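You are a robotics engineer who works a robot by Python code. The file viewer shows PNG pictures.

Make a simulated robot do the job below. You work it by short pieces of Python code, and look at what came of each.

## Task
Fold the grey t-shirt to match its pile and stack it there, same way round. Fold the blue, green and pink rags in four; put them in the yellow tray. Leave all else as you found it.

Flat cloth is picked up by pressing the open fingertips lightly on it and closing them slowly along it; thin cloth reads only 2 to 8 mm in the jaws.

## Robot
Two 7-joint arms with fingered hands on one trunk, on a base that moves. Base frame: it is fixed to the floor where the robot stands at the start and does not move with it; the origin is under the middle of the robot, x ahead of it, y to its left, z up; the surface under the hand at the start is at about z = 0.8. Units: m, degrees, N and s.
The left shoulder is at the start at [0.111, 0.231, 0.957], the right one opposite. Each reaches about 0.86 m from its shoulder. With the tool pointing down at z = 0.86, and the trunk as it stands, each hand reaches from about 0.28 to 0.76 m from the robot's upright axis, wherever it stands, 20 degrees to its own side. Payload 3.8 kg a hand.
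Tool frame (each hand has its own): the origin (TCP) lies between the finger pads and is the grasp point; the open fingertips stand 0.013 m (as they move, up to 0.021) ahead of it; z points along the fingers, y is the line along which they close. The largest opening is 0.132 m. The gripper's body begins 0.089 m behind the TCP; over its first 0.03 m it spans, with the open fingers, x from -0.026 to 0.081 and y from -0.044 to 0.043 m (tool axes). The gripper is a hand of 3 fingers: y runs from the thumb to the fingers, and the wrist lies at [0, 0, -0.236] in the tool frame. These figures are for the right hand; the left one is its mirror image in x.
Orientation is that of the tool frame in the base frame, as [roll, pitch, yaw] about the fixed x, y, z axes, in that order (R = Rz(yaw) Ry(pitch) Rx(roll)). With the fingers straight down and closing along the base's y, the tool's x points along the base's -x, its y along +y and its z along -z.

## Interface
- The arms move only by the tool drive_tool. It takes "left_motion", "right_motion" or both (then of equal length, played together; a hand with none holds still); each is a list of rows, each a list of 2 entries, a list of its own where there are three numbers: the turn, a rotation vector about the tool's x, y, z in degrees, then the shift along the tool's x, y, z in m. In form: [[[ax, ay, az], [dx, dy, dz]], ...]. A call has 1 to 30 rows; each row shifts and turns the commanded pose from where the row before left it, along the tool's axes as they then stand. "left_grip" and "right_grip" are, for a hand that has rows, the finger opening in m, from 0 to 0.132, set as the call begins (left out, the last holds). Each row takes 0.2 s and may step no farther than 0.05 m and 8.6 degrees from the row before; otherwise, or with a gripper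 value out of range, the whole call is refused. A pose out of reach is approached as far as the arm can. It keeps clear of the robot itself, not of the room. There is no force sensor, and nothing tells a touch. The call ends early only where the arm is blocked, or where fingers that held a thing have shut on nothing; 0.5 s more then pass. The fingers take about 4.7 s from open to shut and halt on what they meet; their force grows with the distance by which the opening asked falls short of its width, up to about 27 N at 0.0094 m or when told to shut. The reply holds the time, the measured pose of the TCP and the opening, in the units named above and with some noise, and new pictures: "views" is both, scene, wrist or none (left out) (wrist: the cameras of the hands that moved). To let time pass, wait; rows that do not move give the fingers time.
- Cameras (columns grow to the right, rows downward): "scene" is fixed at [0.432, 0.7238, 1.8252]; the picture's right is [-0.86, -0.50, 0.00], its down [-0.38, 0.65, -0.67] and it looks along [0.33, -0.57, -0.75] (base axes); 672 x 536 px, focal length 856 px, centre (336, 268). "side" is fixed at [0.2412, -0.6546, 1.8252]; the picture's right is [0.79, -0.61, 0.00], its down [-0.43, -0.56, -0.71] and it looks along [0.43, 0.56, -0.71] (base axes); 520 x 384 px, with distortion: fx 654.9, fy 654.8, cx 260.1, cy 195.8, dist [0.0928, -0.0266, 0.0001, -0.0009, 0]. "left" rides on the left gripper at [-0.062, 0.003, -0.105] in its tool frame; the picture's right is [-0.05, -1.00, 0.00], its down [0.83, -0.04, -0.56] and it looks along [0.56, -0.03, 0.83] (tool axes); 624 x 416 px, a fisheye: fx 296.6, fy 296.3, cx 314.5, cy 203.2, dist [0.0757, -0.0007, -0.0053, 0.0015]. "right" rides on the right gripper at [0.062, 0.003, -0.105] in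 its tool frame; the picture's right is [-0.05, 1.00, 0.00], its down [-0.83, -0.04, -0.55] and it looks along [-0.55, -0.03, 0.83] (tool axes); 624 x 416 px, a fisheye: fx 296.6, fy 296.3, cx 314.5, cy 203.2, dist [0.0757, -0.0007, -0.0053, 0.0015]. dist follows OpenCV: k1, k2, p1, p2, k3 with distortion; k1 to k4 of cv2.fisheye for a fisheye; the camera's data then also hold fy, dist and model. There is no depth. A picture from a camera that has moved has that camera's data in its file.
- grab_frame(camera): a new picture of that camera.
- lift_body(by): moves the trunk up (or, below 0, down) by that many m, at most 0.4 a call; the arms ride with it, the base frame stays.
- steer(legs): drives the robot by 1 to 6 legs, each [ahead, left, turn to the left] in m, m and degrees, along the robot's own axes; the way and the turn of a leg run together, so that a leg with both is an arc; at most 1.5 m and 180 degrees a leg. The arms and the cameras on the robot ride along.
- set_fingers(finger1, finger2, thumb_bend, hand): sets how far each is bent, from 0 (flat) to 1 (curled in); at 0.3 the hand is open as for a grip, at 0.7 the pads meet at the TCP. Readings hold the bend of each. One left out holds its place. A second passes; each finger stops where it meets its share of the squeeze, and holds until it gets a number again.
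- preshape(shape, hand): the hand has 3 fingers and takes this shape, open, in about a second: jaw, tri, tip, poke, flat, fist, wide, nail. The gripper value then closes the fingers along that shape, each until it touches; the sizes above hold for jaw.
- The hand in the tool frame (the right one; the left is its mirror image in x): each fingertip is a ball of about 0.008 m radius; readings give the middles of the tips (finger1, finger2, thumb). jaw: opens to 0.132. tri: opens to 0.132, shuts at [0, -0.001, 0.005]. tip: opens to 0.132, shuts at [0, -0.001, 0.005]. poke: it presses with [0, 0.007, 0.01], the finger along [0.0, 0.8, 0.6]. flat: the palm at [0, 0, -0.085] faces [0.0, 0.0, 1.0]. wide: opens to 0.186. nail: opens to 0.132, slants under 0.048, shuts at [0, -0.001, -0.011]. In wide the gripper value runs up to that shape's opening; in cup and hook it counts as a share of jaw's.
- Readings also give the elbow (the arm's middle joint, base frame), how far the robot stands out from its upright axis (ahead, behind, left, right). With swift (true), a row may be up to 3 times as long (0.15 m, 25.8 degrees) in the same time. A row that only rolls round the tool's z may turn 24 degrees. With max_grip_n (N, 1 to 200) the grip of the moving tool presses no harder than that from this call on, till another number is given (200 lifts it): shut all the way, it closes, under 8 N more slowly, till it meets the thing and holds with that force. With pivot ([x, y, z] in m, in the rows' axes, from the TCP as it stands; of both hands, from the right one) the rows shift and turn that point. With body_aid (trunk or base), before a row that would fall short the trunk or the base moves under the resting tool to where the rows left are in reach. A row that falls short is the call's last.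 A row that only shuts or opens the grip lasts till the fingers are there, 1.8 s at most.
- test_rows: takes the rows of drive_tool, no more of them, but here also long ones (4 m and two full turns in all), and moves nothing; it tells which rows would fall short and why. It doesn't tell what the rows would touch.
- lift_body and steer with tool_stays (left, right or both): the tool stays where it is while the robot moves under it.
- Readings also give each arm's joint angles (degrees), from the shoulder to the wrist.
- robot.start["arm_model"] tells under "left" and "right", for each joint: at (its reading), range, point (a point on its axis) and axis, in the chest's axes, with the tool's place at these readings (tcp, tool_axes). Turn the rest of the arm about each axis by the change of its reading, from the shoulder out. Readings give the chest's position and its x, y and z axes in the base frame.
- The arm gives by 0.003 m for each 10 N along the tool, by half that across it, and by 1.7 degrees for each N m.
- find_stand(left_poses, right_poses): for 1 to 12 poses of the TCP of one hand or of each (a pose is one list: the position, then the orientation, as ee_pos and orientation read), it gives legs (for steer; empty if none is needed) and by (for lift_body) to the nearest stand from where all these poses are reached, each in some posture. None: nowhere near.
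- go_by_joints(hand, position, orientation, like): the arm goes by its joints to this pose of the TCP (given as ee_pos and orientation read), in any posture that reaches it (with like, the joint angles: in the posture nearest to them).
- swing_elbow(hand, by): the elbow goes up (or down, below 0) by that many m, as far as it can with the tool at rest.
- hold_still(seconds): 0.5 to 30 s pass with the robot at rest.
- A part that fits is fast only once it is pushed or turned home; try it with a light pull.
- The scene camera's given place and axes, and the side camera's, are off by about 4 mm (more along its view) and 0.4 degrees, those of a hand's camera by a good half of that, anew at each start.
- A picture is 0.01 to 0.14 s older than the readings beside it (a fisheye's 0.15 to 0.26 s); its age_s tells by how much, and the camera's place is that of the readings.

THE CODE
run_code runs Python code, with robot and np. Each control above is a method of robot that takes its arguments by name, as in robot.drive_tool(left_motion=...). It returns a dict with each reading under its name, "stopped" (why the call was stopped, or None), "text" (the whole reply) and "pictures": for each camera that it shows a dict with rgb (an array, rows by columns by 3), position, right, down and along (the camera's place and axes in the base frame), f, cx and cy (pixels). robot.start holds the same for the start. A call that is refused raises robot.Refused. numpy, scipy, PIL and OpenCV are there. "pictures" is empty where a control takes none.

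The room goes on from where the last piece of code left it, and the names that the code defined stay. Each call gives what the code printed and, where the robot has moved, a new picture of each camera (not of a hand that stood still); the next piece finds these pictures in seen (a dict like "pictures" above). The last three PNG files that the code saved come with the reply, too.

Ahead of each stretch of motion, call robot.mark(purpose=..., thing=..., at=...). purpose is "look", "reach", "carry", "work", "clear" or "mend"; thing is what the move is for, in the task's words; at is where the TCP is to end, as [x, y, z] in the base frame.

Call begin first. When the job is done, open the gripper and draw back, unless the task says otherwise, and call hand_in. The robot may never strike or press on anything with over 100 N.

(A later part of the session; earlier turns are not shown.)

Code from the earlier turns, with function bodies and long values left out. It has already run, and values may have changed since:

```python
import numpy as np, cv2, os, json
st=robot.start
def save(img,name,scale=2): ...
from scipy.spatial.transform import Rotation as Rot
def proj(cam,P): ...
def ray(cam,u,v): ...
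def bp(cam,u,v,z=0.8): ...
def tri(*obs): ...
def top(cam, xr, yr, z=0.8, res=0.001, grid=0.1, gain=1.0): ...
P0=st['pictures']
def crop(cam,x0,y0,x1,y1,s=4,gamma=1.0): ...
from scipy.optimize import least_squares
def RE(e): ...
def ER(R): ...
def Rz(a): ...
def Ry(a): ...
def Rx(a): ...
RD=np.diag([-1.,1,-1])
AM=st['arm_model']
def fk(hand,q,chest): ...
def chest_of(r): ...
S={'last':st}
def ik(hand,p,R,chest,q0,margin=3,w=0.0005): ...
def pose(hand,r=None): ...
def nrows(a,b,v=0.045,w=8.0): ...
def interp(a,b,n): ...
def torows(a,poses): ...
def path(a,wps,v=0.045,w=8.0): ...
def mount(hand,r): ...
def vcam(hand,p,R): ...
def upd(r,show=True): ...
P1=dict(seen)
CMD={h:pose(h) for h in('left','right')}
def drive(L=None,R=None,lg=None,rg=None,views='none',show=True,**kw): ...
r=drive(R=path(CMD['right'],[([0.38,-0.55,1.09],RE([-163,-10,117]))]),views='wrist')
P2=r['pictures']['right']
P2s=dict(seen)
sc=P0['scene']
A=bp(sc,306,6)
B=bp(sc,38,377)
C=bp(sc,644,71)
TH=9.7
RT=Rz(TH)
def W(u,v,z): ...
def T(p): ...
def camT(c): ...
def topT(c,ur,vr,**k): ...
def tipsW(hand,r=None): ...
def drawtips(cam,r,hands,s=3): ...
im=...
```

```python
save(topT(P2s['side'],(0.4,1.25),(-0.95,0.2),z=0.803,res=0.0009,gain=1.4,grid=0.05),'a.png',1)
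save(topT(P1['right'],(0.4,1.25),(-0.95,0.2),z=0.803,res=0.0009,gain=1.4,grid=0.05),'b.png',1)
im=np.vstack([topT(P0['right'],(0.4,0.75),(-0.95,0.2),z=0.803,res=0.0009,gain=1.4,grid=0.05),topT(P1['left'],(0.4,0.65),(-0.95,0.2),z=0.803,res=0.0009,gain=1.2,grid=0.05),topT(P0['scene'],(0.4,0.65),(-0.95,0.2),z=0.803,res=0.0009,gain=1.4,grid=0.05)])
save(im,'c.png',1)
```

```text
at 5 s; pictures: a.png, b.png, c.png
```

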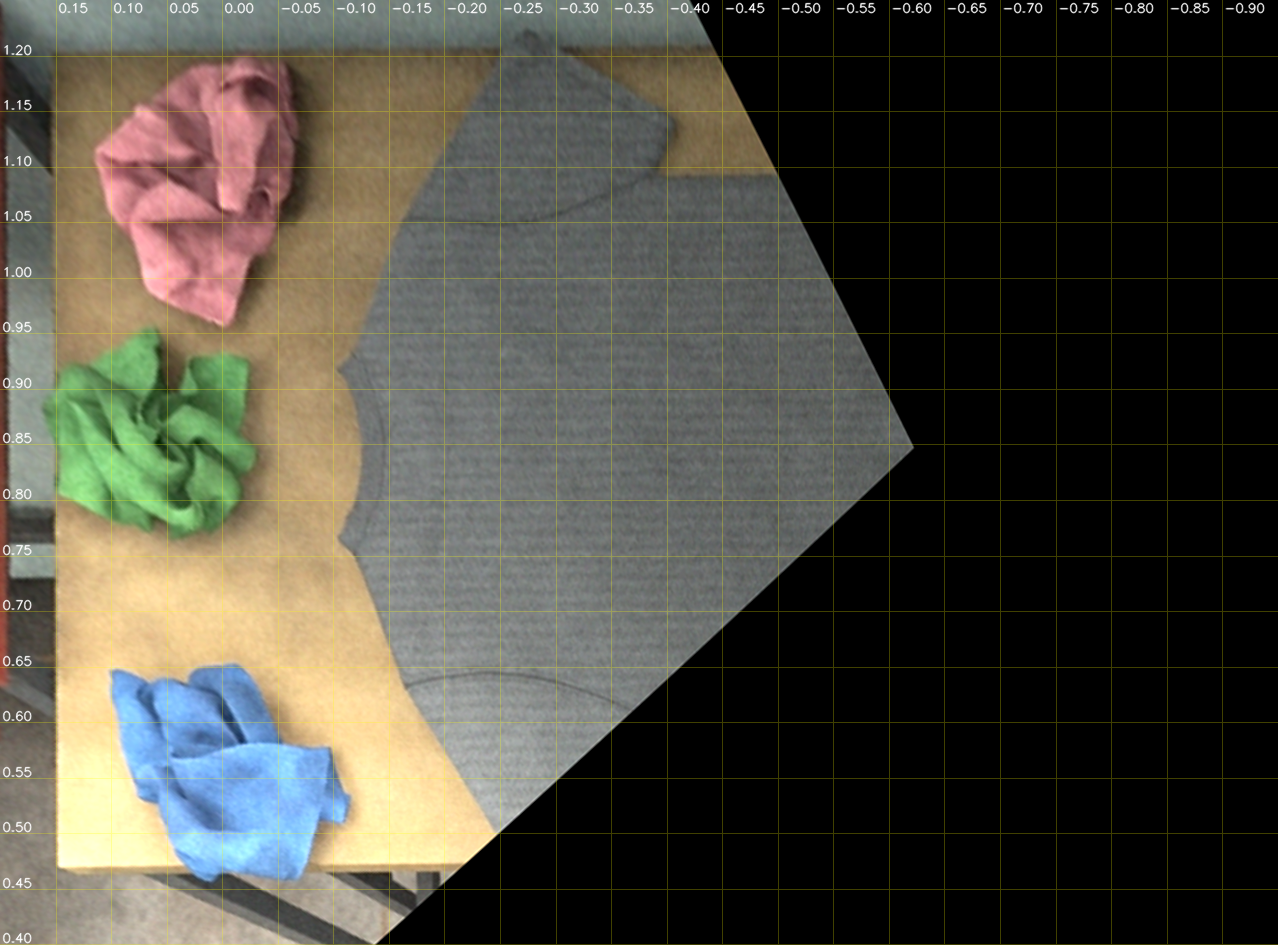

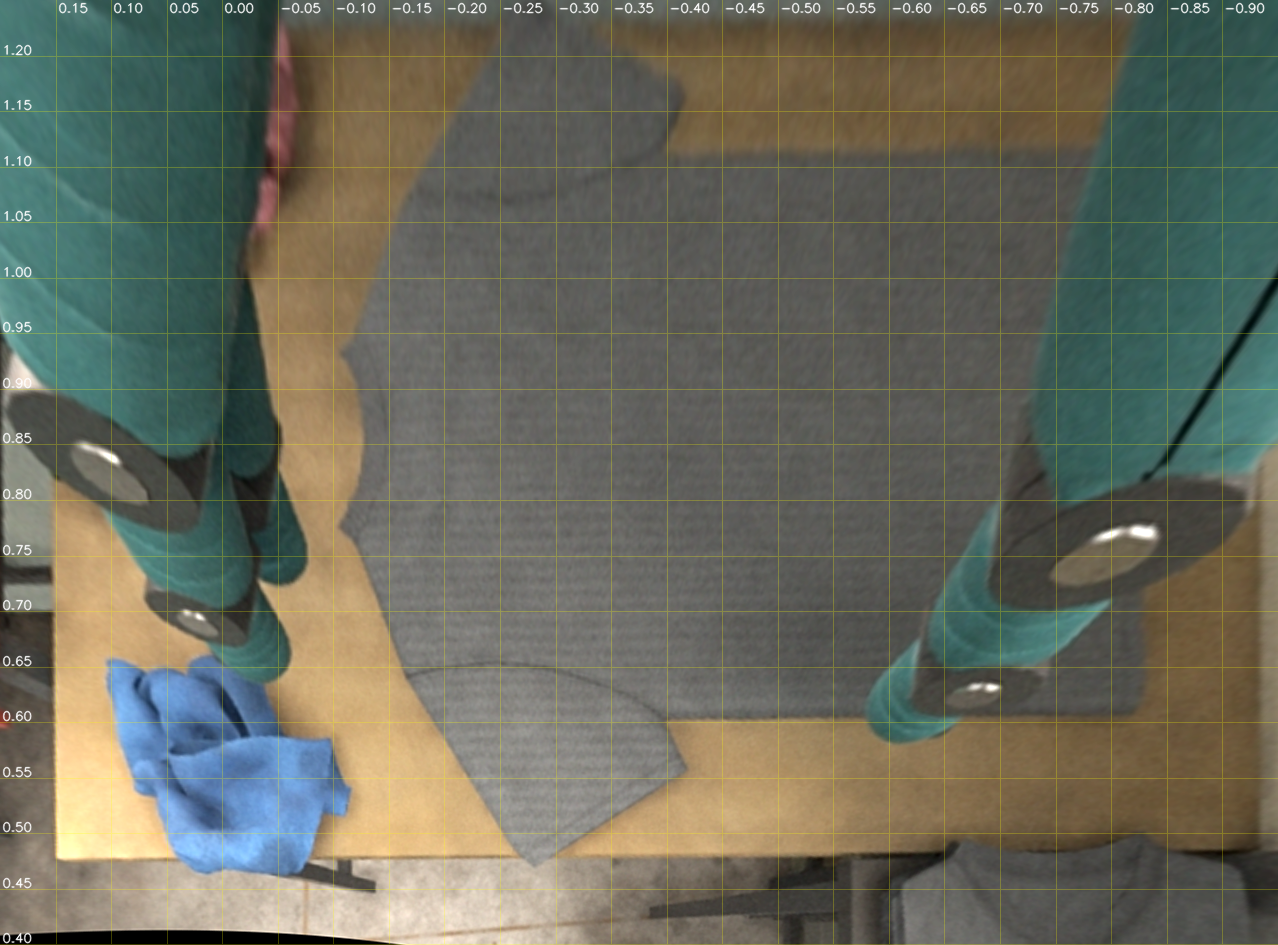

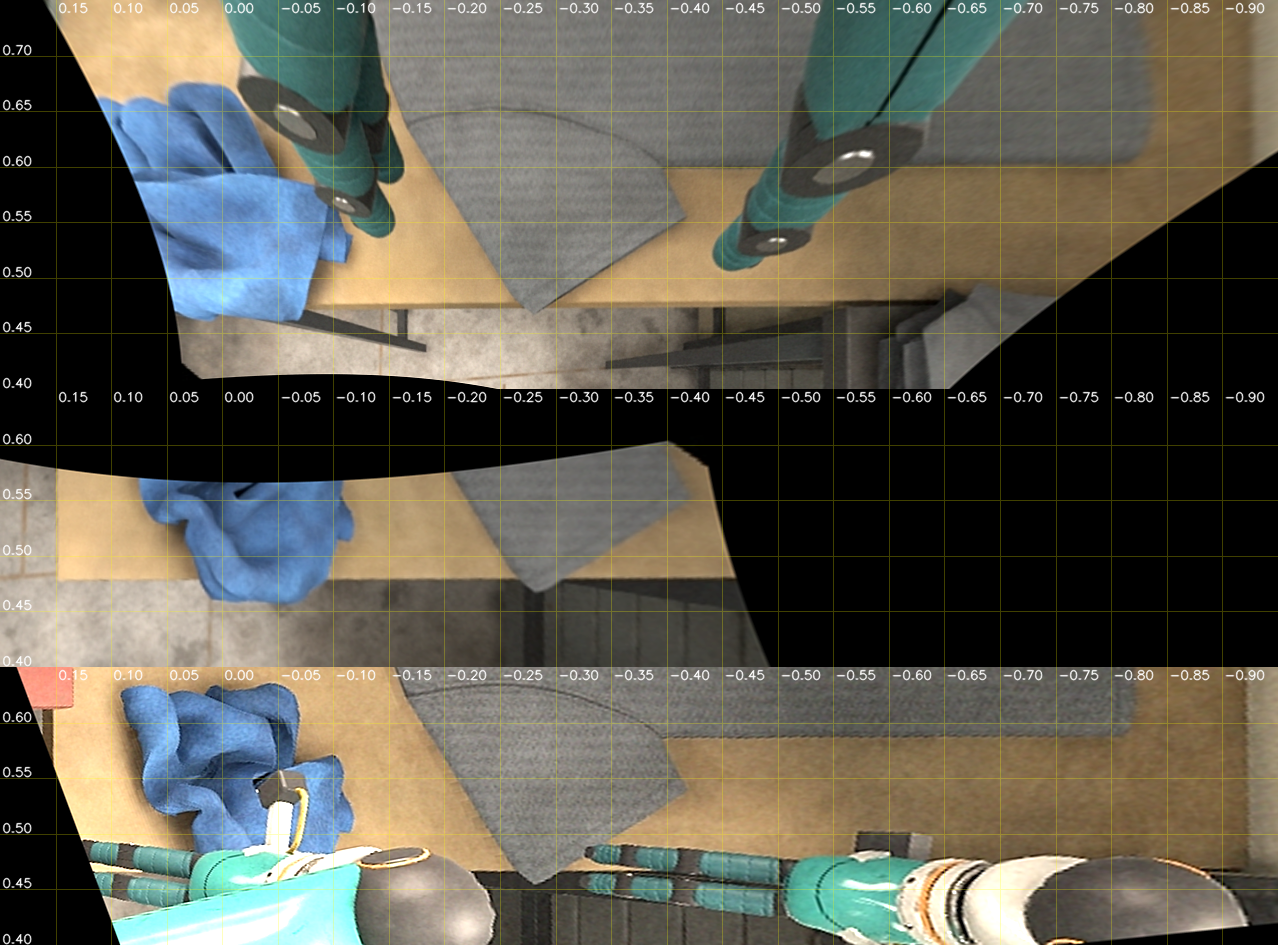

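```python
def px(cam,c,r,ut=1.25): return proj(cam,W(ut-r*0.0009,0.2-c*0.0009,0.803))
OBS=[]
def add(name,cam,d,ut=1.25):
    for k,(c,r) in d.items(): OBS.append((name,cam,k,px(cam,c,r,ut)))
add('scene',P0['scene'],dict(b=(686,790),c=(667,738),d=(406,695),e=(340,548),f=(340,378),h=(403,228),i=(681,130),j=(657,185),g=(1133,735),k=(54,873)))
add('scene',P0['scene'],dict(a=(535,217)),0.65)
add('side',P0['side'],dict(d=(404,688),e=(338,539),f=(339,369),h=(402,220),i=(677,123),j=(657,177),k=(58,866)))
add('right',P1['right'],dict(a=(538,867),b=(687,770),c=(668,719),d=(408,679),e=(339,526),f=(341,353),h=(409,200),i=(686,93),j=(667,152),g=(1140,715),k=(57,858)))
add('right',P0['right'],dict(a=(535,314),b=(687,217),c=(667,168),d=(409,124),g=(1143,162)),0.75)
add('left',P1['left'],dict(a=(537,205),b=(690,108),k=(58,190)),0.65)
OBS.append(('left',P0['left'],'k',np.array([293.,107.])))
FIX=[]  # known 3D points (fingertips)
tr=tipsW('right',st); tl=tipsW('left',st); tl2=tipsW('left',S['last'])
def near(cam,pts,uv): return pts[np.argmin(np.linalg.norm(proj(cam,pts)-uv,axis=1))]
for uv,pts in[((590.2,275.2),tr),((607.0,281.2),tr),((559.2,451.2),tl2),((583.6,463.2),tl2)]:
    FIX.append(('scene',P0['scene'],near(P0['scene'],pts,np.array(uv)-[6,3]),np.array(uv)))
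FIX.append(('side',P0['side'],tl[2],np.array([(150+228+.5)/5-.5,(950+300+.5)/5-.5])))
def corr(cam,x):
    c=dict(cam); M=np.array([cam['right'],cam['down'],cam['along']]).T
    c['position']=np.asarray(cam['position'])+M@x[3:6]; M=M@Rot.from_rotvec(x[:3]).as_matrix(); c['right'],c['down'],c['along']=M.T; return c
names=['scene','side','right','left']; keys=sorted({o[2] for o in OBS})
def resid(x):
    cs={n:x[6*i:6*i+6] for i,n in enumerate(names)}; z=x[24]; pts={k:x[25+2*i:27+2*i] for i,k in enumerate(keys)}
    r=[]
    for n,cam,k,uv in OBS: r+=list((proj(corr(cam,cs[n]),np.r_[pts[k],z-(0.003 if k=='k' else 0)])-uv)/0.8)
    for n,cam,P,uv in FIX: r+=list((proj(corr(cam,cs[n]),P)-uv)/2.0)
    for n in names:
        f=1 if n in('scene','side') else 0.7
        r+=list(cs[n][:3]/np.radians(0.4*f))+list(cs[n][3:]/(np.array([.004,.004,.007])*f))
    r.append((z-0.803)/0.01)
    return np.array(r)
x0=np.r_[np.zeros(24),0.803,np.concatenate([bp(*[(o[1],*o[3]) for o in OBS if o[2]==k][0])[:2] for k in keys])]
s=least_squares(resid,x0); x=s.x
CAL={n:x[6*i:6*i+6] for i,n in enumerate(names)}
for n in names: print(n,np.degrees(CAL[n][:3]).round(2),(CAL[n][3:]*1000).round(1))
print('z',x[24],'rms',np.sqrt(np.mean(s.fun**2)), 'sd z',np.sqrt(np.linalg.inv(s.jac.T@s.jac)[24,24]))
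for i,k in enumerate(keys): print(k,T(np.r_[x[25+2*i:27+2*i],0]).round(4))
def C(name,cam): return corr(cam,CAL[name])
def G(name):
    r=robot.grab_frame(camera=name); return C(name,r['pictures'][name])
scC=C('scene',P0['scene'])
for nm,(c,r) in dict(l=(1125,185),m=(1240,54),tip=(545,50)).items(): print(nm,T(bp(scC,*px(P0['scene'],c,r),x[24])).round(4))
print('logo',T(tri((C('right',P1['right']),24,48),(C('right',P2),343,197))[0]))
save(topT(C('right',P2),(-0.2,0.6),(-1.0,-0.45),z=0.84,res=0.0008,gain=1.4,grid=0.05),'a.png',1)
save(topT(C('right',P1['right']),(-0.2,0.6),(-1.0,-0.45),z=0.84,res=0.0008,gain=1.4,grid=0.05),'b.png',1)
```

```text
scene [ 0.12 -0.31  0.26] [-2.  -2.2  0.1]
side [-0.    0.22  0.06] [ 0.8 -0.2 -8.1]
right [ 0.55 -0.08  0.02] [-1.  -0.7 -0.1]
left [-0.24 -0.   -0.15] [0.7 0.5 1.5]
z 0.8024996095002548 rms 0.5489229906915998 sd z 0.00219645885693085
a [ 0.4642 -0.2827  0.    ]
b [ 0.5505 -0.4184  0.    ]
c [ 0.5955 -0.401   0.    ]
d [ 0.6339 -0.1687  0.    ]
e [ 0.7681 -0.1083  0.    ]
f [ 0.9218 -0.1098  0.    ]
g [ 0.5989 -0.8234  0.    ]
h [ 1.0575 -0.1681  0.    ]
i [ 1.146  -0.4171  0.    ]
j [ 1.0967 -0.3982  0.    ]
k [0.4741 0.1491 0.    ]
l [ 1.0963 -0.8202  0.8025]
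m [ 1.2153 -0.9254  0.8025]
tip [ 1.219  -0.2965  0.8025]
logo [ 0.27577764 -0.71707074  0.84579744]
at 5 s; pictures: a.png, b.png
```

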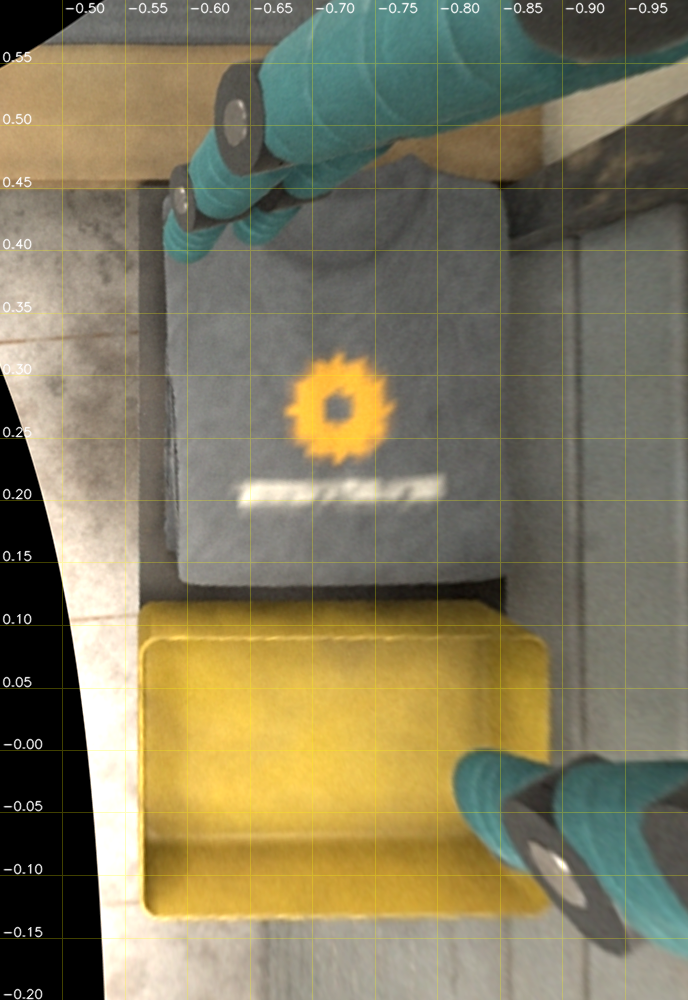

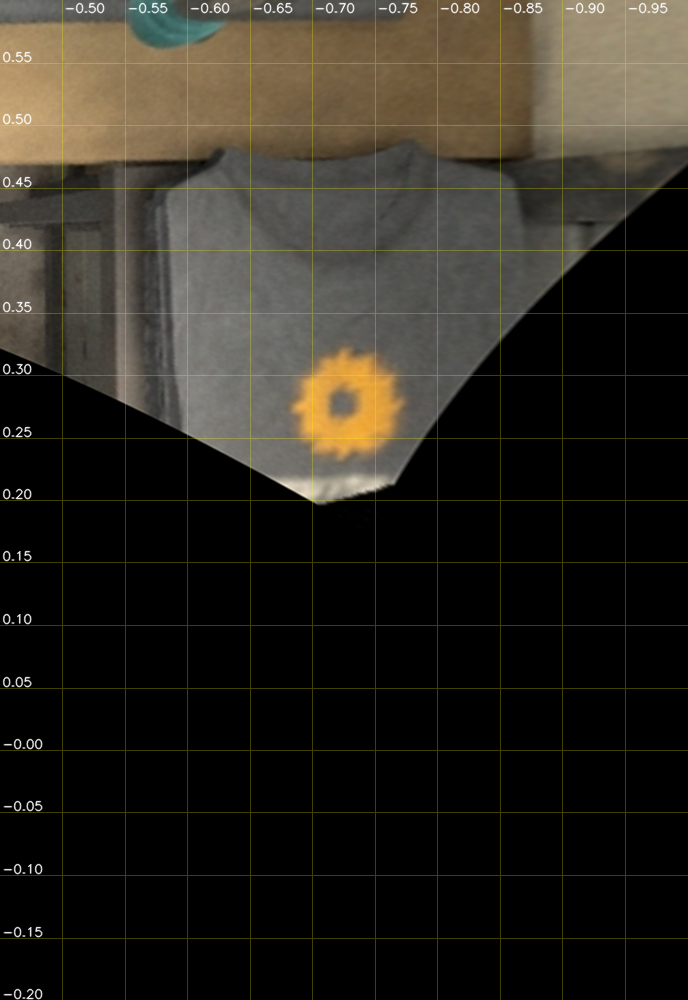

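```python
def ori(yaw,fu=0,fv=0):
    """T-frame yaw (0: tool y along +v); fingers lean toward +u by fu, toward +v by fv"""
    ang=np.hypot(fu,fv)
    Tl=np.eye(3) if ang==0 else Rot.from_rotvec(np.array([fv,-fu,0.])*np.pi/180).as_matrix()
    return RT@Tl@Rz(yaw)@RD
print(T(ori(0,20,0)[:,2]),T(ori(0,0,20)[:,2]))
def PP(u,v,z,yaw,fu=0,fv=0): return (W(u,v,z),ori(yaw,fu,fv))
def chest_at(u,v,hd,lift):
    k=lift/0.2; x=0.0662+(0.0174-0.0662)*k; z=0.9434+0.1975*k; bow=36.03+(17.93-36.03)*k
    B=Rz(hd+TH); return (W(u,v,0)+B@np.array([x,0,z]),B@Ry(bow))
QM={h:np.array(AM[h]['range']).mean(1) for h in AM}; QH={h:np.diff(np.array(AM[h]['range']))[:,0]/2 for h in AM}
def ik2(hand,p,R,chest,q0,wq=0.02,wl=0.05):
    rg=np.array(AM[hand]['range']); lo=rg[:,0]+1; hi=rg[:,1]-1
    q0=np.clip(q0,lo+1e-2,hi-1e-2)
    def f(q):
        pp,RR,_=fk(hand,q,chest)
        return np.r_[(pp-p)*30,Rot.from_matrix(RR@R.T).as_rotvec()*6,wq*np.radians(q-q0),wl*((q-QM[hand])/QH[hand])**4]
    s=least_squares(f,q0,bounds=(lo,hi),x_scale=30,max_nfev=40)
    pp,RR,pts=fk(hand,s.x,chest)
    return s.x,np.linalg.norm(pp-p),np.degrees(np.linalg.norm(Rot.from_matrix(RR@R.T).as_rotvec())),pts
QL=np.array([130,70,-70,90,-60,95,0.]); 
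def chk(hand,poses,chest,q0=None,j7=None):
    q=np.array(QL if q0 is None else q0,float)
    if j7 is not None: q[6]=j7
    for p,R in poses:
        q,e,er,pts=ik2(hand,p,R,chest,q)
        print(' ',hand[0],T(p).round(3),q.round(0),'err %.3f %.1f'%(e,er),'elbow',T(pts[3]).round(2),'wrist',T(pts[5]).round(2), '<<<' if e>0.002 or er>1 else '')
print('post',T(tri((C('right',P2),391,305),(C('scene',P2s['scene']),672,20))[0]))
for lift in(0.05,0.12):
    ch=chest_at(0.03,-0.31,0,lift); print('lift',lift)
    chk('left',[PP(0.49,-0.283,0.82,-90),PP(0.33,-0.30,0.92,-90),PP(0.5,-0.30,1.02,-90,10),PP(0.74,-0.30,0.83,-90,15)],ch,j7=-90)
    for j7 in(160,-120):
        chk('right',[PP(0.608,-0.80,0.82,-90),PP(0.44,-0.82,0.92,-90,0,-10),PP(0.52,-0.82,0.92,-90,0,-10),PP(0.63,-0.82,0.83,-90,10,-10)],ch,j7=j7)
print(T(pose('right')[0]),T(pose('left')[0]))
save(crop(P2,300,230,520,416,5,0.6),'a.png',1)
```

```text
[ 3.42020143e-01  1.58177512e-18 -9.39692621e-01] [ 2.66386154e-18  3.42020143e-01 -9.39692621e-01]
post [ 0.42323975 -0.80556044  0.95352562]
lift 0.05
  l [ 0.49  -0.283  0.82 ] [131.  50. -84. 107. -77.  84. -96.] err 0.000 0.0 elbow [0.43 0.01 1.08] wrist [ 0.49 -0.28  1.06] 
  l [ 0.33 -0.3   0.92] [143.  48. -70. 126. -60.  89. -69.] err 0.000 0.0 elbow [ 0.41 -0.01  1.15] wrist [ 0.33 -0.3   1.16] 
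  l [ 0.5  -0.3   1.02] [ 151.   49.  -77.   94.  -67.   99. -100.] err 0.000 0.0 elbow [ 0.39 -0.02  1.18] wrist [ 0.46 -0.3   1.25] 
  l [ 0.74 -0.3   0.83] [ 130.   28.  -88.   46.  -86.   79. -134.] err 0.000 0.0 elbow [ 0.45 -0.11  1.05] wrist [ 0.68 -0.3   1.06] 
  r [ 0.608 -0.8    0.82 ] [ 149.   78. -146.   62.  -44.   74.  171.] err 0.007 3.4 elbow [ 0.33 -0.76  1.13] wrist [ 0.62 -0.81  1.06] <<<
  r [ 0.44 -0.82  0.92] [ 36. 146. -27.  98. -42.  71. 171.] err 0.009 5.5 elbow [ 0.16 -0.75  1.23] wrist [ 0.44 -0.8   1.16] <<<
  r [ 0.52 -0.82  0.92] [ 11. 146.  -8.  80. -39.  73. 171.] err 0.006 3.6 elbow [ 0.23 -0.74  1.21] wrist [ 0.52 -0.8   1.16] <<<
  r [ 0.63 -0.82  0.83] [-20. 146.  14.  65. -37.  57. 171.] err 0.005 3.5 elbow [ 0.31 -0.73  1.15] wrist [ 0.59 -0.8   1.06] <<<
  r [ 0.608 -0.8    0.82 ] [  96.   85.  -53.   69.  -89.   98. -171.] err 0.001 0.5 elbow [ 0.31 -0.81  1.02] wrist [ 0.61 -0.8   1.06] 
  r [ 0.44 -0.82  0.92] [  85.  119.  -43.  106.  -75.   99. -163.] err 0.000 0.0 elbow [ 0.15 -0.85  1.11] wrist [ 0.44 -0.78  1.15] 
  r [ 0.52 -0.82  0.92] [ 114.  102.  -67.   90.  -86.  106. -165.] err 0.000 0.0 elbow [ 0.24 -0.84  1.08] wrist [ 0.52 -0.78  1.15] 
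  r [ 0.63 -0.82  0.83] [ 111.   91.  -77.   78.  -91.   82. -166.] err 0.000 0.0 elbow [ 0.29 -0.82  1.05] wrist [ 0.59 -0.78  1.06] 
lift 0.12
  l [ 0.49  -0.283  0.82 ] [119.  45. -88. 104. -83.  77. -97.] err 0.000 0.0 elbow [0.42 0.   1.12] wrist [ 0.49 -0.28  1.06] 
  l [ 0.33 -0.3   0.92] [132.  46. -79. 129. -70.  80. -70.] err 0.000 0.0 elbow [ 0.41 -0.01  1.2 ] wrist [ 0.33 -0.3   1.16] 
  l [ 0.5  -0.3   1.02] [140.  48. -82.  99. -71.  89. -99.] err 0.000 0.0 elbow [ 0.39 -0.01  1.23] wrist [ 0.46 -0.3   1.25] 
  l [ 0.74 -0.3   0.83] [ 119.   20.  -89.   36.  -86.   73. -138.] err 0.000 0.0 elbow [ 0.43 -0.13  1.08] wrist [ 0.68 -0.3   1.06] 
  r [ 0.608 -0.8    0.82 ] [ 132.   71. -146.   61.  -39.   63.  171.] err 0.002 1.2 elbow [ 0.34 -0.75  1.17] wrist [ 0.61 -0.81  1.06] <<<
  r [ 0.44 -0.82  0.92] [ 166.  106. -146.   87.  -72.   90.  171.] err 0.035 17.5 elbow [ 0.18 -0.84  1.17] wrist [ 0.48 -0.85  1.16] <<<
  r [ 0.52 -0.82  0.92] [ 152.   87. -146.   73.  -58.   80.  171.] err 0.023 11.9 elbow [ 0.26 -0.79  1.22] wrist [ 0.55 -0.83  1.16] <<<
  r [ 0.63 -0.82  0.83] [ 133.   73. -146.   62.  -45.   55.  171.] err 0.012 6.7 elbow [ 0.34 -0.75  1.18] wrist [ 0.61 -0.81  1.06] <<<
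  r [ 0.608 -0.8    0.82 ] [  86.   79.  -59.   66.  -90.   88. -171.] err 0.003 1.4 elbow [ 0.31 -0.81  1.06] wrist [ 0.6  -0.79  1.06] <<<
  r [ 0.44 -0.82  0.92] [  83.  114.  -57.  108.  -81.   89. -160.] err 0.000 0.0 elbow [ 0.15 -0.85  1.17] wrist [ 0.44 -0.78  1.15] 
  r [ 0.52 -0.82  0.92] [ 101.   99.  -71.   91.  -86.   94. -163.] err 0.000 0.0 elbow [ 0.23 -0.84  1.14] wrist [ 0.52 -0.78  1.15] 
  r [ 0.63 -0.82  0.83] [  98.   84.  -79.   74.  -92.   73. -165.] err 0.000 0.0 elbow [ 0.29 -0.81  1.1 ] wrist [ 0.59 -0.78  1.06] 
[ 0.28018877 -0.60607358  1.0911    ] [0.4796587  0.13176641 1.1424    ]
at 5 s; pictures: a.png
```

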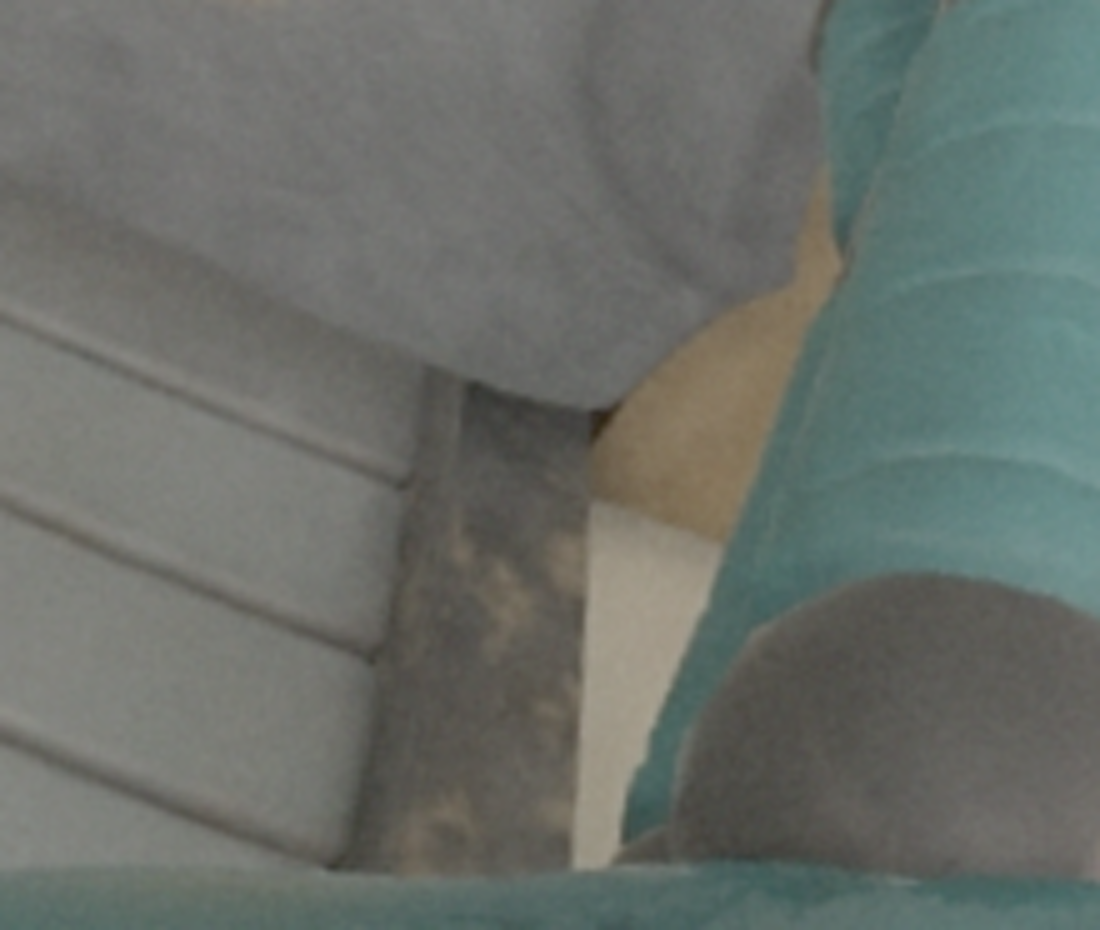

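```python
def vline(*obs):
    A=[];b=[]
    for cam,u,v in obs:
        w=T(ray(cam,u,v)); p=T(cam['position']); n=np.array([-w[1],w[0]]); n/=np.linalg.norm(n); A.append(n); b.append(n@p[:2])
    return np.linalg.lstsq(np.array(A),np.array(b),rcond=None)[0]
c2=C('right',P2); cs=C('scene',P2s['scene']); c1=C('right',P1['right'])
print('post edge',vline((c2,418.3,320),(c2,414.6,400),(cs,580+515/6,20),(cs,580+400/6,20+350/6)))
print('post edge',vline((c2,418.3,320),(c1,27,160)))
print('wall/table',T(bp(c2,419,330,0.8)),T(bp(c2,444,338,0.8)))
print('side table back',T(bp(c2,240,235,0.8)),T(bp(c2,226,229,0.8)))
print('door floor',T(bp(c2,54,60,0)),T(bp(c2,125,78,0)))
cl=C('left',P1['left']); 
print('door floor',T(bp(cl,500,150,0)),T(bp(cl,530,100,0)))
print('tray', [T(bp(c2,*uv,0.87)).round(3) for uv in[(136,22),(246,41),(213,236),(127,190)]],[T(bp(c2,*uv,0.80)).round(3) for uv in[(265,47),(232,220)]])
cl0=C('left',P0['left'])
print('knee',tri((cl0,350,190),(cl,345,176)),tri((cl0,425,192),(cl,405,181)))
print('hip l',tri((cl0,329,280),(cl,329,247)))
save(crop(P1['left'],280,100,624,416,3.5,0.8),'a.png',1)
```

```text
post edge [ 0.47324681 -0.89538653]
post edge [ 0.45182457 -0.85438959]
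wall/table [ 0.48857135 -0.92243091  0.8       ] [ 0.53926108 -0.91902782  0.8       ]
side table back [ 0.12160062 -0.88522785  0.8       ] [ 0.09148579 -0.88682274  0.8       ]
door floor [-2.03384418 -0.9339682   0.        ] [-1.1626755  -0.91792792  0.        ]
door floor [-0.08559254 -0.74396879  0.        ] [ 0.17352848 -0.87184277  0.        ]
tray [array([-0.092, -0.565,  0.87 ]), array([ 0.105, -0.562,  0.87 ]), array([ 0.107, -0.853,  0.87 ]), array([-0.091, -0.853,  0.87 ])] [array([ 0.096, -0.566,  0.8  ]), array([ 0.101, -0.862,  0.8  ])]
knee (array([-0.48061833, -0.06460184, -0.58700002]), array([0.0063, 0.0063])) (array([-0.10653967, -0.25764405,  0.0650924 ]), array([0.0305, 0.0305]))
hip l (array([-0.39585762,  0.102208  ,  0.25080222]), array([0.0049, 0.0049]))
at 5 s; pictures: a.png
```

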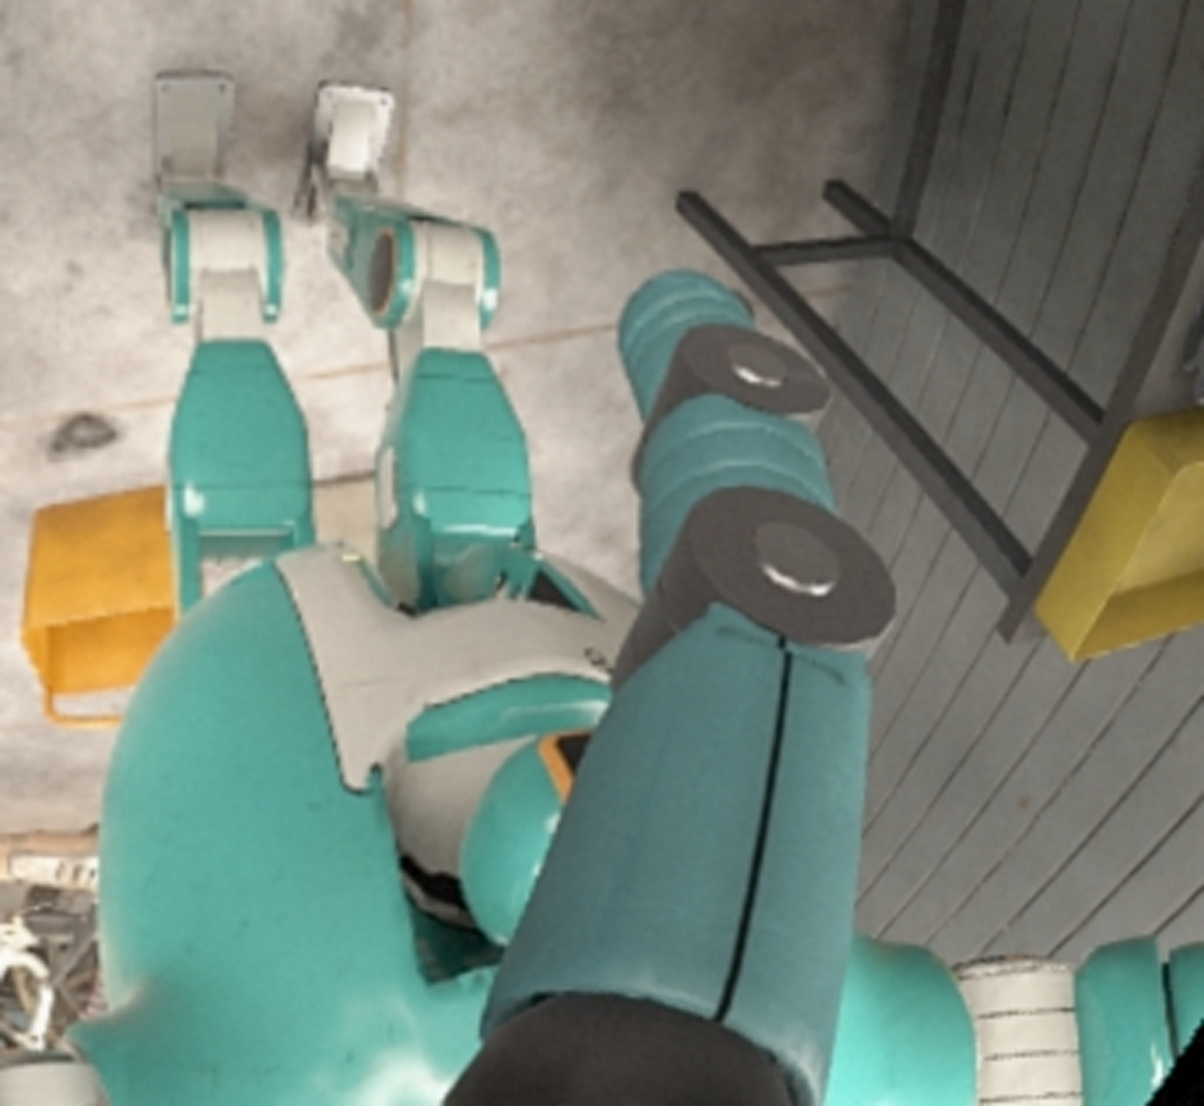

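```python
def baseT(r=None):
    x,y,h=(r or S['last'])['robot x, y, heading']; p=T([x,y,0]); return np.array([p[0],p[1],h-TH])
def leg_to(u,v,hd,frm=None):
    b=baseT() if frm is None else np.array(frm,float); d=np.array([u-b[0],v-b[1],0]); th=hd-b[2]
    s=np.sinc(np.radians(th)/2/np.pi); l=Rz(b[2]+th/2).T@d/s
    return [round(float(l[0]),4),round(float(l[1]),4),round(float(th),2)]
def sync():
    for h in CMD: CMD[h]=pose(h)
def tell(r=None):
    r=r or S['last']; print('base T',baseT(r).round(3),'out',r['stands out'],'stopped',r['stopped'],'t',r['clock'],'chest z',r['chest position'][2])
    for h in('left','right'):
        p,R=pose(h,r); print(' ',h[0],T(p).round(4),'z',T(R[:,2]).round(2),'y',T(R[:,1]).round(2),'w',r[h+'_gripper_width'],'elb',T(r[h+'_elbow']).round(2),'q',np.round(r[h+'_joint angles']).astype(int).tolist())
ch=chest_at(0.04,-0.22,0,0.08)
chk('left',[PP(0.49,-0.283,0.82,-90),PP(0.33,-0.30,0.92,-90),PP(0.5,-0.30,1.02,-90,10),PP(0.74,-0.30,0.83,-90,20)],ch,j7=-90)
chk('right',[PP(0.608,-0.80,0.82,-60),PP(0.44,-0.82,0.92,-60,0,-10),PP(0.52,-0.82,0.92,-60,0,-10),PP(0.63,-0.82,0.83,-60,10,-10)],ch,j7=160)
lg=leg_to(0.04,-0.23,0); print(lg)
robot.mark(purpose='reach',thing='grey t-shirt (near sleeve and hem corner)',at=W(0.608,-0.80,0.82).round(3).tolist())
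r=upd(robot.steer(legs=[lg]),False); tell()
r=upd(robot.lift_body(by=-0.11),False); tell(); sync()
```

```text
l [ 0.49  -0.283  0.82 ] [129.  33. -86.  95. -78.  81. -92.] err 0.000 0.0 elbow [0.45 0.01 1.1 ] wrist [ 0.49 -0.28  1.06] 
  l [ 0.33 -0.3   0.92] [141.  31. -74. 114. -66.  85. -66.] err 0.000 0.0 elbow [ 0.43 -0.02  1.17] wrist [ 0.33 -0.3   1.16] 
  l [ 0.5  -0.3   1.02] [148.  34. -79.  84. -69.  95. -96.] err 0.000 0.0 elbow [ 0.41 -0.01  1.21] wrist [ 0.46 -0.3   1.25] 
  l [ 0.74 -0.3   0.83] [ 128.   12.  -89.   32.  -89.   74. -131.] err 0.000 0.0 elbow [ 0.43 -0.1   1.06] wrist [ 0.66 -0.3   1.05] 
  r [ 0.608 -0.8    0.82 ] [110.  85. -91.  50. -72.  85. 139.] err 0.000 0.0 elbow [ 0.32 -0.71  1.07] wrist [ 0.61 -0.8   1.06] 
  r [ 0.44 -0.82  0.92] [ 95. 120. -65.  94. -80.  92. 151.] err 0.000 0.0 elbow [ 0.14 -0.76  1.13] wrist [ 0.44 -0.78  1.15] 
  r [ 0.52 -0.82  0.92] [109. 104. -73.  78. -87.  97. 150.] err 0.000 0.0 elbow [ 0.23 -0.75  1.11] wrist [ 0.52 -0.78  1.15] 
  r [ 0.63 -0.82  0.83] [103.  90. -78.  63. -87.  76. 148.] err 0.000 0.0 elbow [ 0.29 -0.73  1.07] wrist [ 0.59 -0.78  1.06] 
[0.0577, -0.2257, 9.9]
base T [ 0.039 -0.229  0.4  ] out [0.54, 0.28, 0.51, 0.61] stopped None t 8.1 chest z 1.1413
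  l [ 0.4885 -0.0127  1.1425] z [ 0. -0. -1.] y [-0.01  1.   -0.  ] w 0.132 elb [0.34 0.21 1.25] q [110, 68, -53, 99, -70, 115, -28]
  r [ 0.4221 -0.7736  1.0918] z [-0.34  0.01 -0.94] y [ 0.83  0.48 -0.29] w 0.132 elb [ 0.21 -0.74  1.28] q [135, 98, -114, 73, -70, 115, 150]
base T [ 0.039 -0.23   0.4  ] out [0.54, 0.28, 0.52, 0.61] stopped None t 10.1 chest z 1.0268
  l [ 0.4882 -0.0136  1.0334] z [ 0.  0. -1.] y [-0.01  1.    0.  ] w 0.132 elb [0.36 0.22 1.13] q [126, 75, -53, 105, -66, 116, -22]
  r [ 0.4297 -0.7748  0.948 ] z [-0.43  0.01 -0.9 ] y [ 0.79  0.48 -0.37] w 0.132 elb [ 0.23 -0.75  1.15] q [169, 101, -141, 76, -70, 116, 151]
at 10 s; pictures: scene, right, left, side
```

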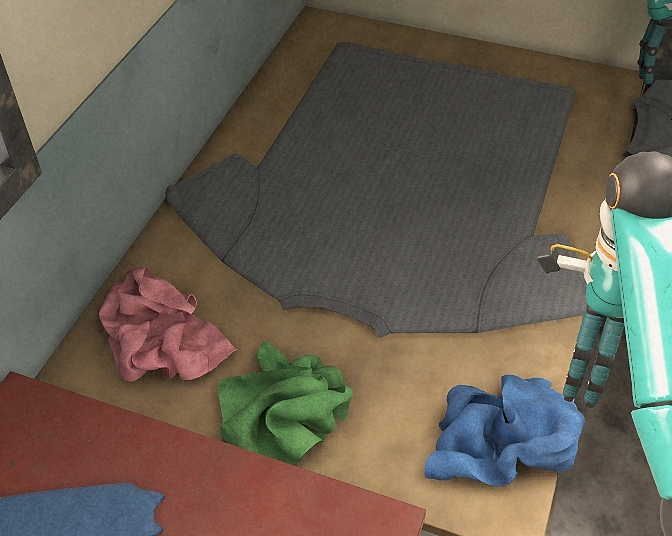

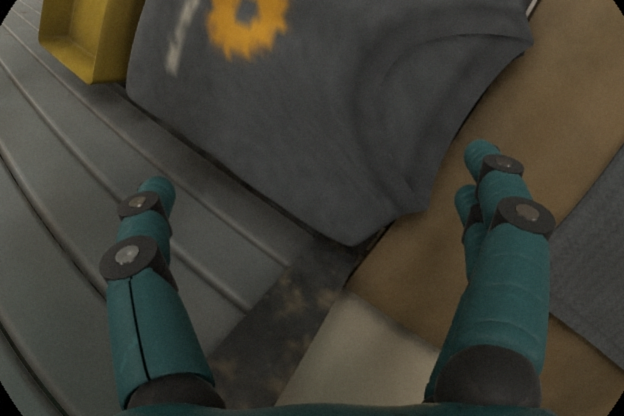

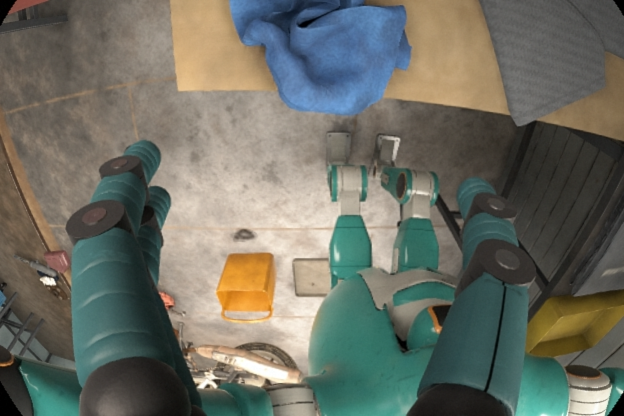

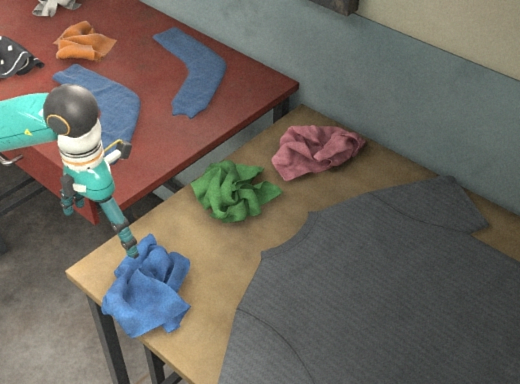

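```python
def both(Lw=None,Rw=None,v=0.045,w=8.0,nmin=1):
    """waypoint lists of equal length -> synchronised pose lists"""
    L=[];R=[];a=CMD['left'];b=CMD['right']
    for i in range(len(Lw or Rw)):
        n=nmin
        if Lw: n=max(n,nrows(a,Lw[i],v,w))
        if Rw: n=max(n,nrows(b,Rw[i],v,w))
        if Lw: L+=interp(a,Lw[i],n); a=Lw[i]
        if Rw: R+=interp(b,Rw[i],n); b=Rw[i]
    return dict(L=L or None,R=R or None)
def test(L=None,R=None):
    args={}
    if L: args['left_motion']=torows(CMD['left'],L[:30])
    if R: args['right_motion']=torows(CMD['right'],R[:30])
    t=robot.test_rows(**args)['text']; t='\n'.join(l for l in t.split('\n') if 'fingertips at' not in l); print(t); return 'every row is in reach' in t and 'short' not in t
m=both([PP(0.492,-0.283,0.865,-90)],[PP(0.625,-0.797,0.865,-60)])
# keep the right hand high till it has left the pile
n=len(m['R']); m['R']=[(p+np.array([0,0,0.03*np.sin(np.pi*(i+1)/n)]),R) for i,(p,R) in enumerate(m['R'])]
if test(**m):
    r=drive(**m,lg=0.04,rg=0.04,show=False); tell()
    print(r['left_fingertips'],r['right_fingertips'])
```

```text
every row is in reach
base T [ 0.039 -0.23   0.4  ] out [0.65, 0.28, 0.31, 0.62] stopped None t 13.1 chest z 1.0252
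  l [ 0.4921 -0.2841  0.8657] z [ 0.   -0.01 -1.  ] y [ 1.  0. -0.] w 0.0398 elb [0.46 0.01 1.07] q [125, 33, -71, 95, -83, 95, -91]
  r [ 0.6261 -0.7968  0.8648] z [-0. -0. -1.] y [ 0.87  0.5  -0.  ] w 0.0385 elb [ 0.34 -0.7   1.11] q [130, 82, -117, 45, -60, 84, 136]
[[-0.0123, 0.0281, 0.0051], [0.0116, 0.0282, 0.0047], [0.0001, -0.0284, 0.0037]] [[0.0121, 0.0279, 0.0051], [-0.012, 0.0282, 0.0053], [-0.0001, -0.0297, 0.0033]]
at 13 s; pictures: scene, right, left, side
```

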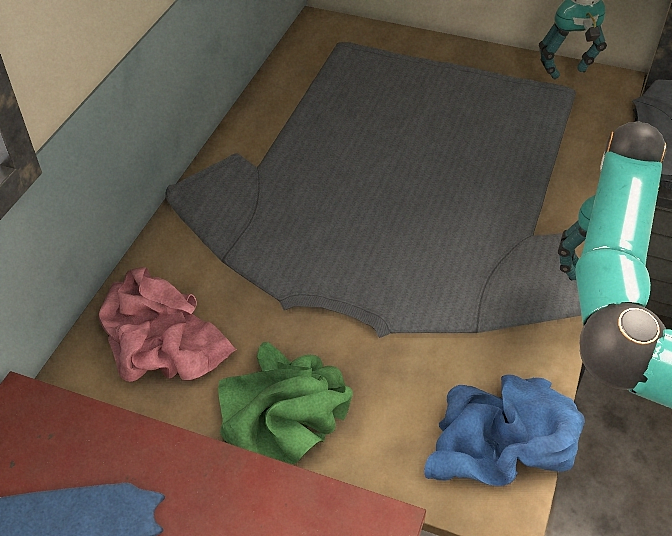

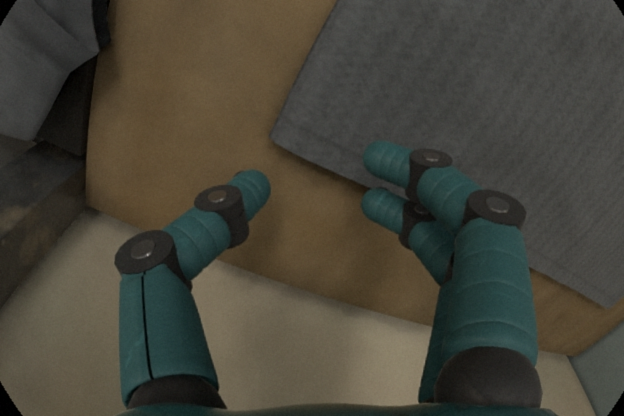

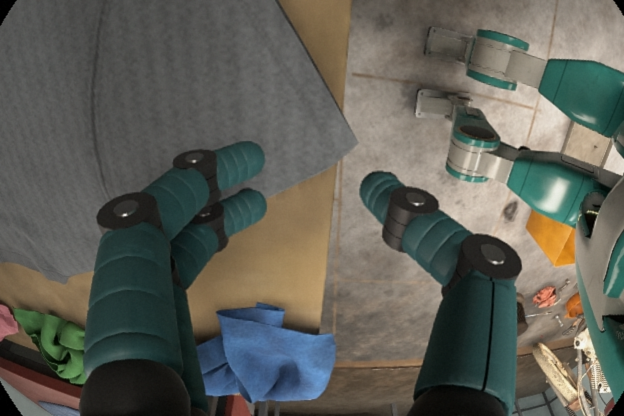

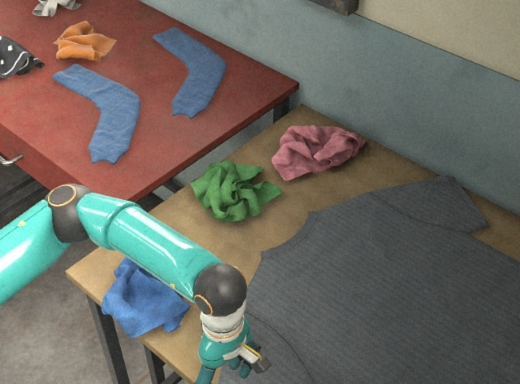

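```python
def handmap(h,cam=None,z=0.802,half=0.09,res=0.0003,gain=1.5,ctr=None):
    cam=C(h,cam or seen[h]); p=T(pose(h)[0]) if ctr is None else ctr
    ur=(p[0]-half,p[0]+half); vr=(p[1]-half,p[1]+half)
    im=topT(cam,ur,vr,z=z,res=res,gain=gain,grid=0.02)
    for t in tipsW(h):
        t=T(t); cv2.circle(im,(int((vr[1]-t[1])/res),int((ur[1]-t[0])/res)),int(0.008/res),(255,0,0),1,cv2.LINE_AA)
    return im
save(np.hstack([handmap('left'),handmap('right',gain=2)]),'a.png',1)
print('tip',T(tri((C('left',seen['left']),358,143),(C('scene',P0['scene']),*px(P0['scene'],535,217,0.65)))[0]))
print('corner',T(tri((C('right',seen['right']),271,139),(C('scene',P0['scene']),*px(P0['scene'],1133,735)))[0]))
```

```text
Traceback (most recent call last):
  File "code18", line 9, in <module>
    save(np.hstack([handmap('left'),handmap('right',gain=2)]),'a.png',1)
         ~~~~~~~~~^^^^^^^^^^^^^^^^^^^^^^^^^^^^^^^^^^^^^^^^^^^
ValueError: all the input array dimensions except for the concatenation axis must match exactly, but along dimension 0, the array at index 0 has size 601 and the array at index 1 has size 600
at 13 s; pictures: none, as the robot has not moved
```

```python
def hs(*ims):
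    H=max(i.shape[0] for i in ims); return np.hstack([np.pad(i,((0,H-i.shape[0]),(0,4),(0,0))) for i in ims])
def vs(*ims):
    H=max(i.shape[1] for i in ims); return np.vstack([np.pad(i,((0,4),(0,H-i.shape[1]),(0,0))) for i in ims])
save(hs(handmap('left'),handmap('right',gain=2)),'a.png',1)
print('tip',T(tri((C('left',seen['left']),358,143),(C('scene',P0['scene']),*px(P0['scene'],535,217,0.65)))[0]))
print('corner',T(tri((C('right',seen['right']),271,139),(C('scene',P0['scene']),*px(P0['scene'],1133,735)))[0]))
```

```text
tip [ 0.46510348 -0.27994471  0.80552527]
corner [ 0.59980475 -0.80395655  0.81540889]
at 13 s; pictures: a.png
```

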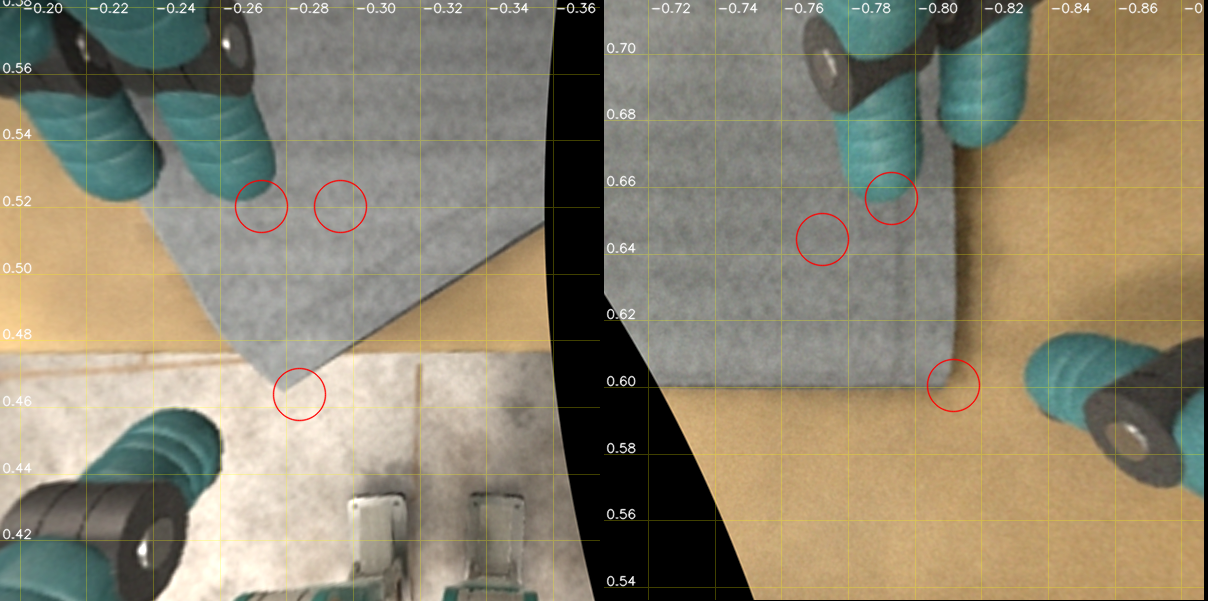

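```python
L=[PP(0.495,-0.281,z,-90) for z in(0.84,0.823,0.816,0.8125)]
R=[PP(0.629,-0.790,z,-60) for z in(0.84,0.823,0.816,0.8125)]
r=drive(L=L,R=R,show=False); tell()
def dev():
    r=S['last']
    for h in('left','right'):
        print(h,'dev mm',(T(pose(h)[0]-CMD[h][0])*1000).round(1),'rot',np.degrees(Rot.from_matrix(CMD[h][1].T@pose(h)[1]).as_rotvec()).round(1),'w',r[h+'_gripper_width'],'tips',(np.array(r[h+'_fingertips'])*1000).round(1).tolist(),'tipz',(tipsW(h)[:,2]-0.008).round(4),r[h+'_bend'])
dev()
```

```text
base T [ 0.039 -0.23   0.4  ] out [0.65, 0.28, 0.31, 0.61] stopped None t 14.2 chest z 1.0279
  l [ 0.4948 -0.282   0.8136] z [-0.   -0.01 -1.  ] y [ 1.  0. -0.] w 0.0398 elb [0.46 0.02 1.05] q [120, 32, -74, 96, -88, 90, -91]
  r [ 0.6301 -0.7895  0.8169] z [ 0.01 -0.   -1.  ] y [0.87 0.5  0.01] w 0.039 elb [ 0.35 -0.7   1.1 ] q [125, 81, -118, 48, -57, 77, 137]
left dev mm [-0.2 -1.   1.1] rot [ 0.  -0.3  0. ] w 0.0398 tips [[-12.3, 28.1, 5.1], [11.6, 28.2, 4.7], [0.1, -28.4, 3.7]] tipz [0.8006 0.8008 0.8019] [0.58, 0.58, 0.58]
right dev mm [1.1 0.5 4.4] rot [-0.4 -0.3 -0. ] w 0.039 tips [[12.1, 26.4, 4.9], [-12.0, 27.3, 5.2], [-0.1, -29.7, 3.3]] tipz [0.8041 0.804  0.8054] [0.59, 0.59, 0.58]
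at 14 s; pictures: scene, right, left, side
```

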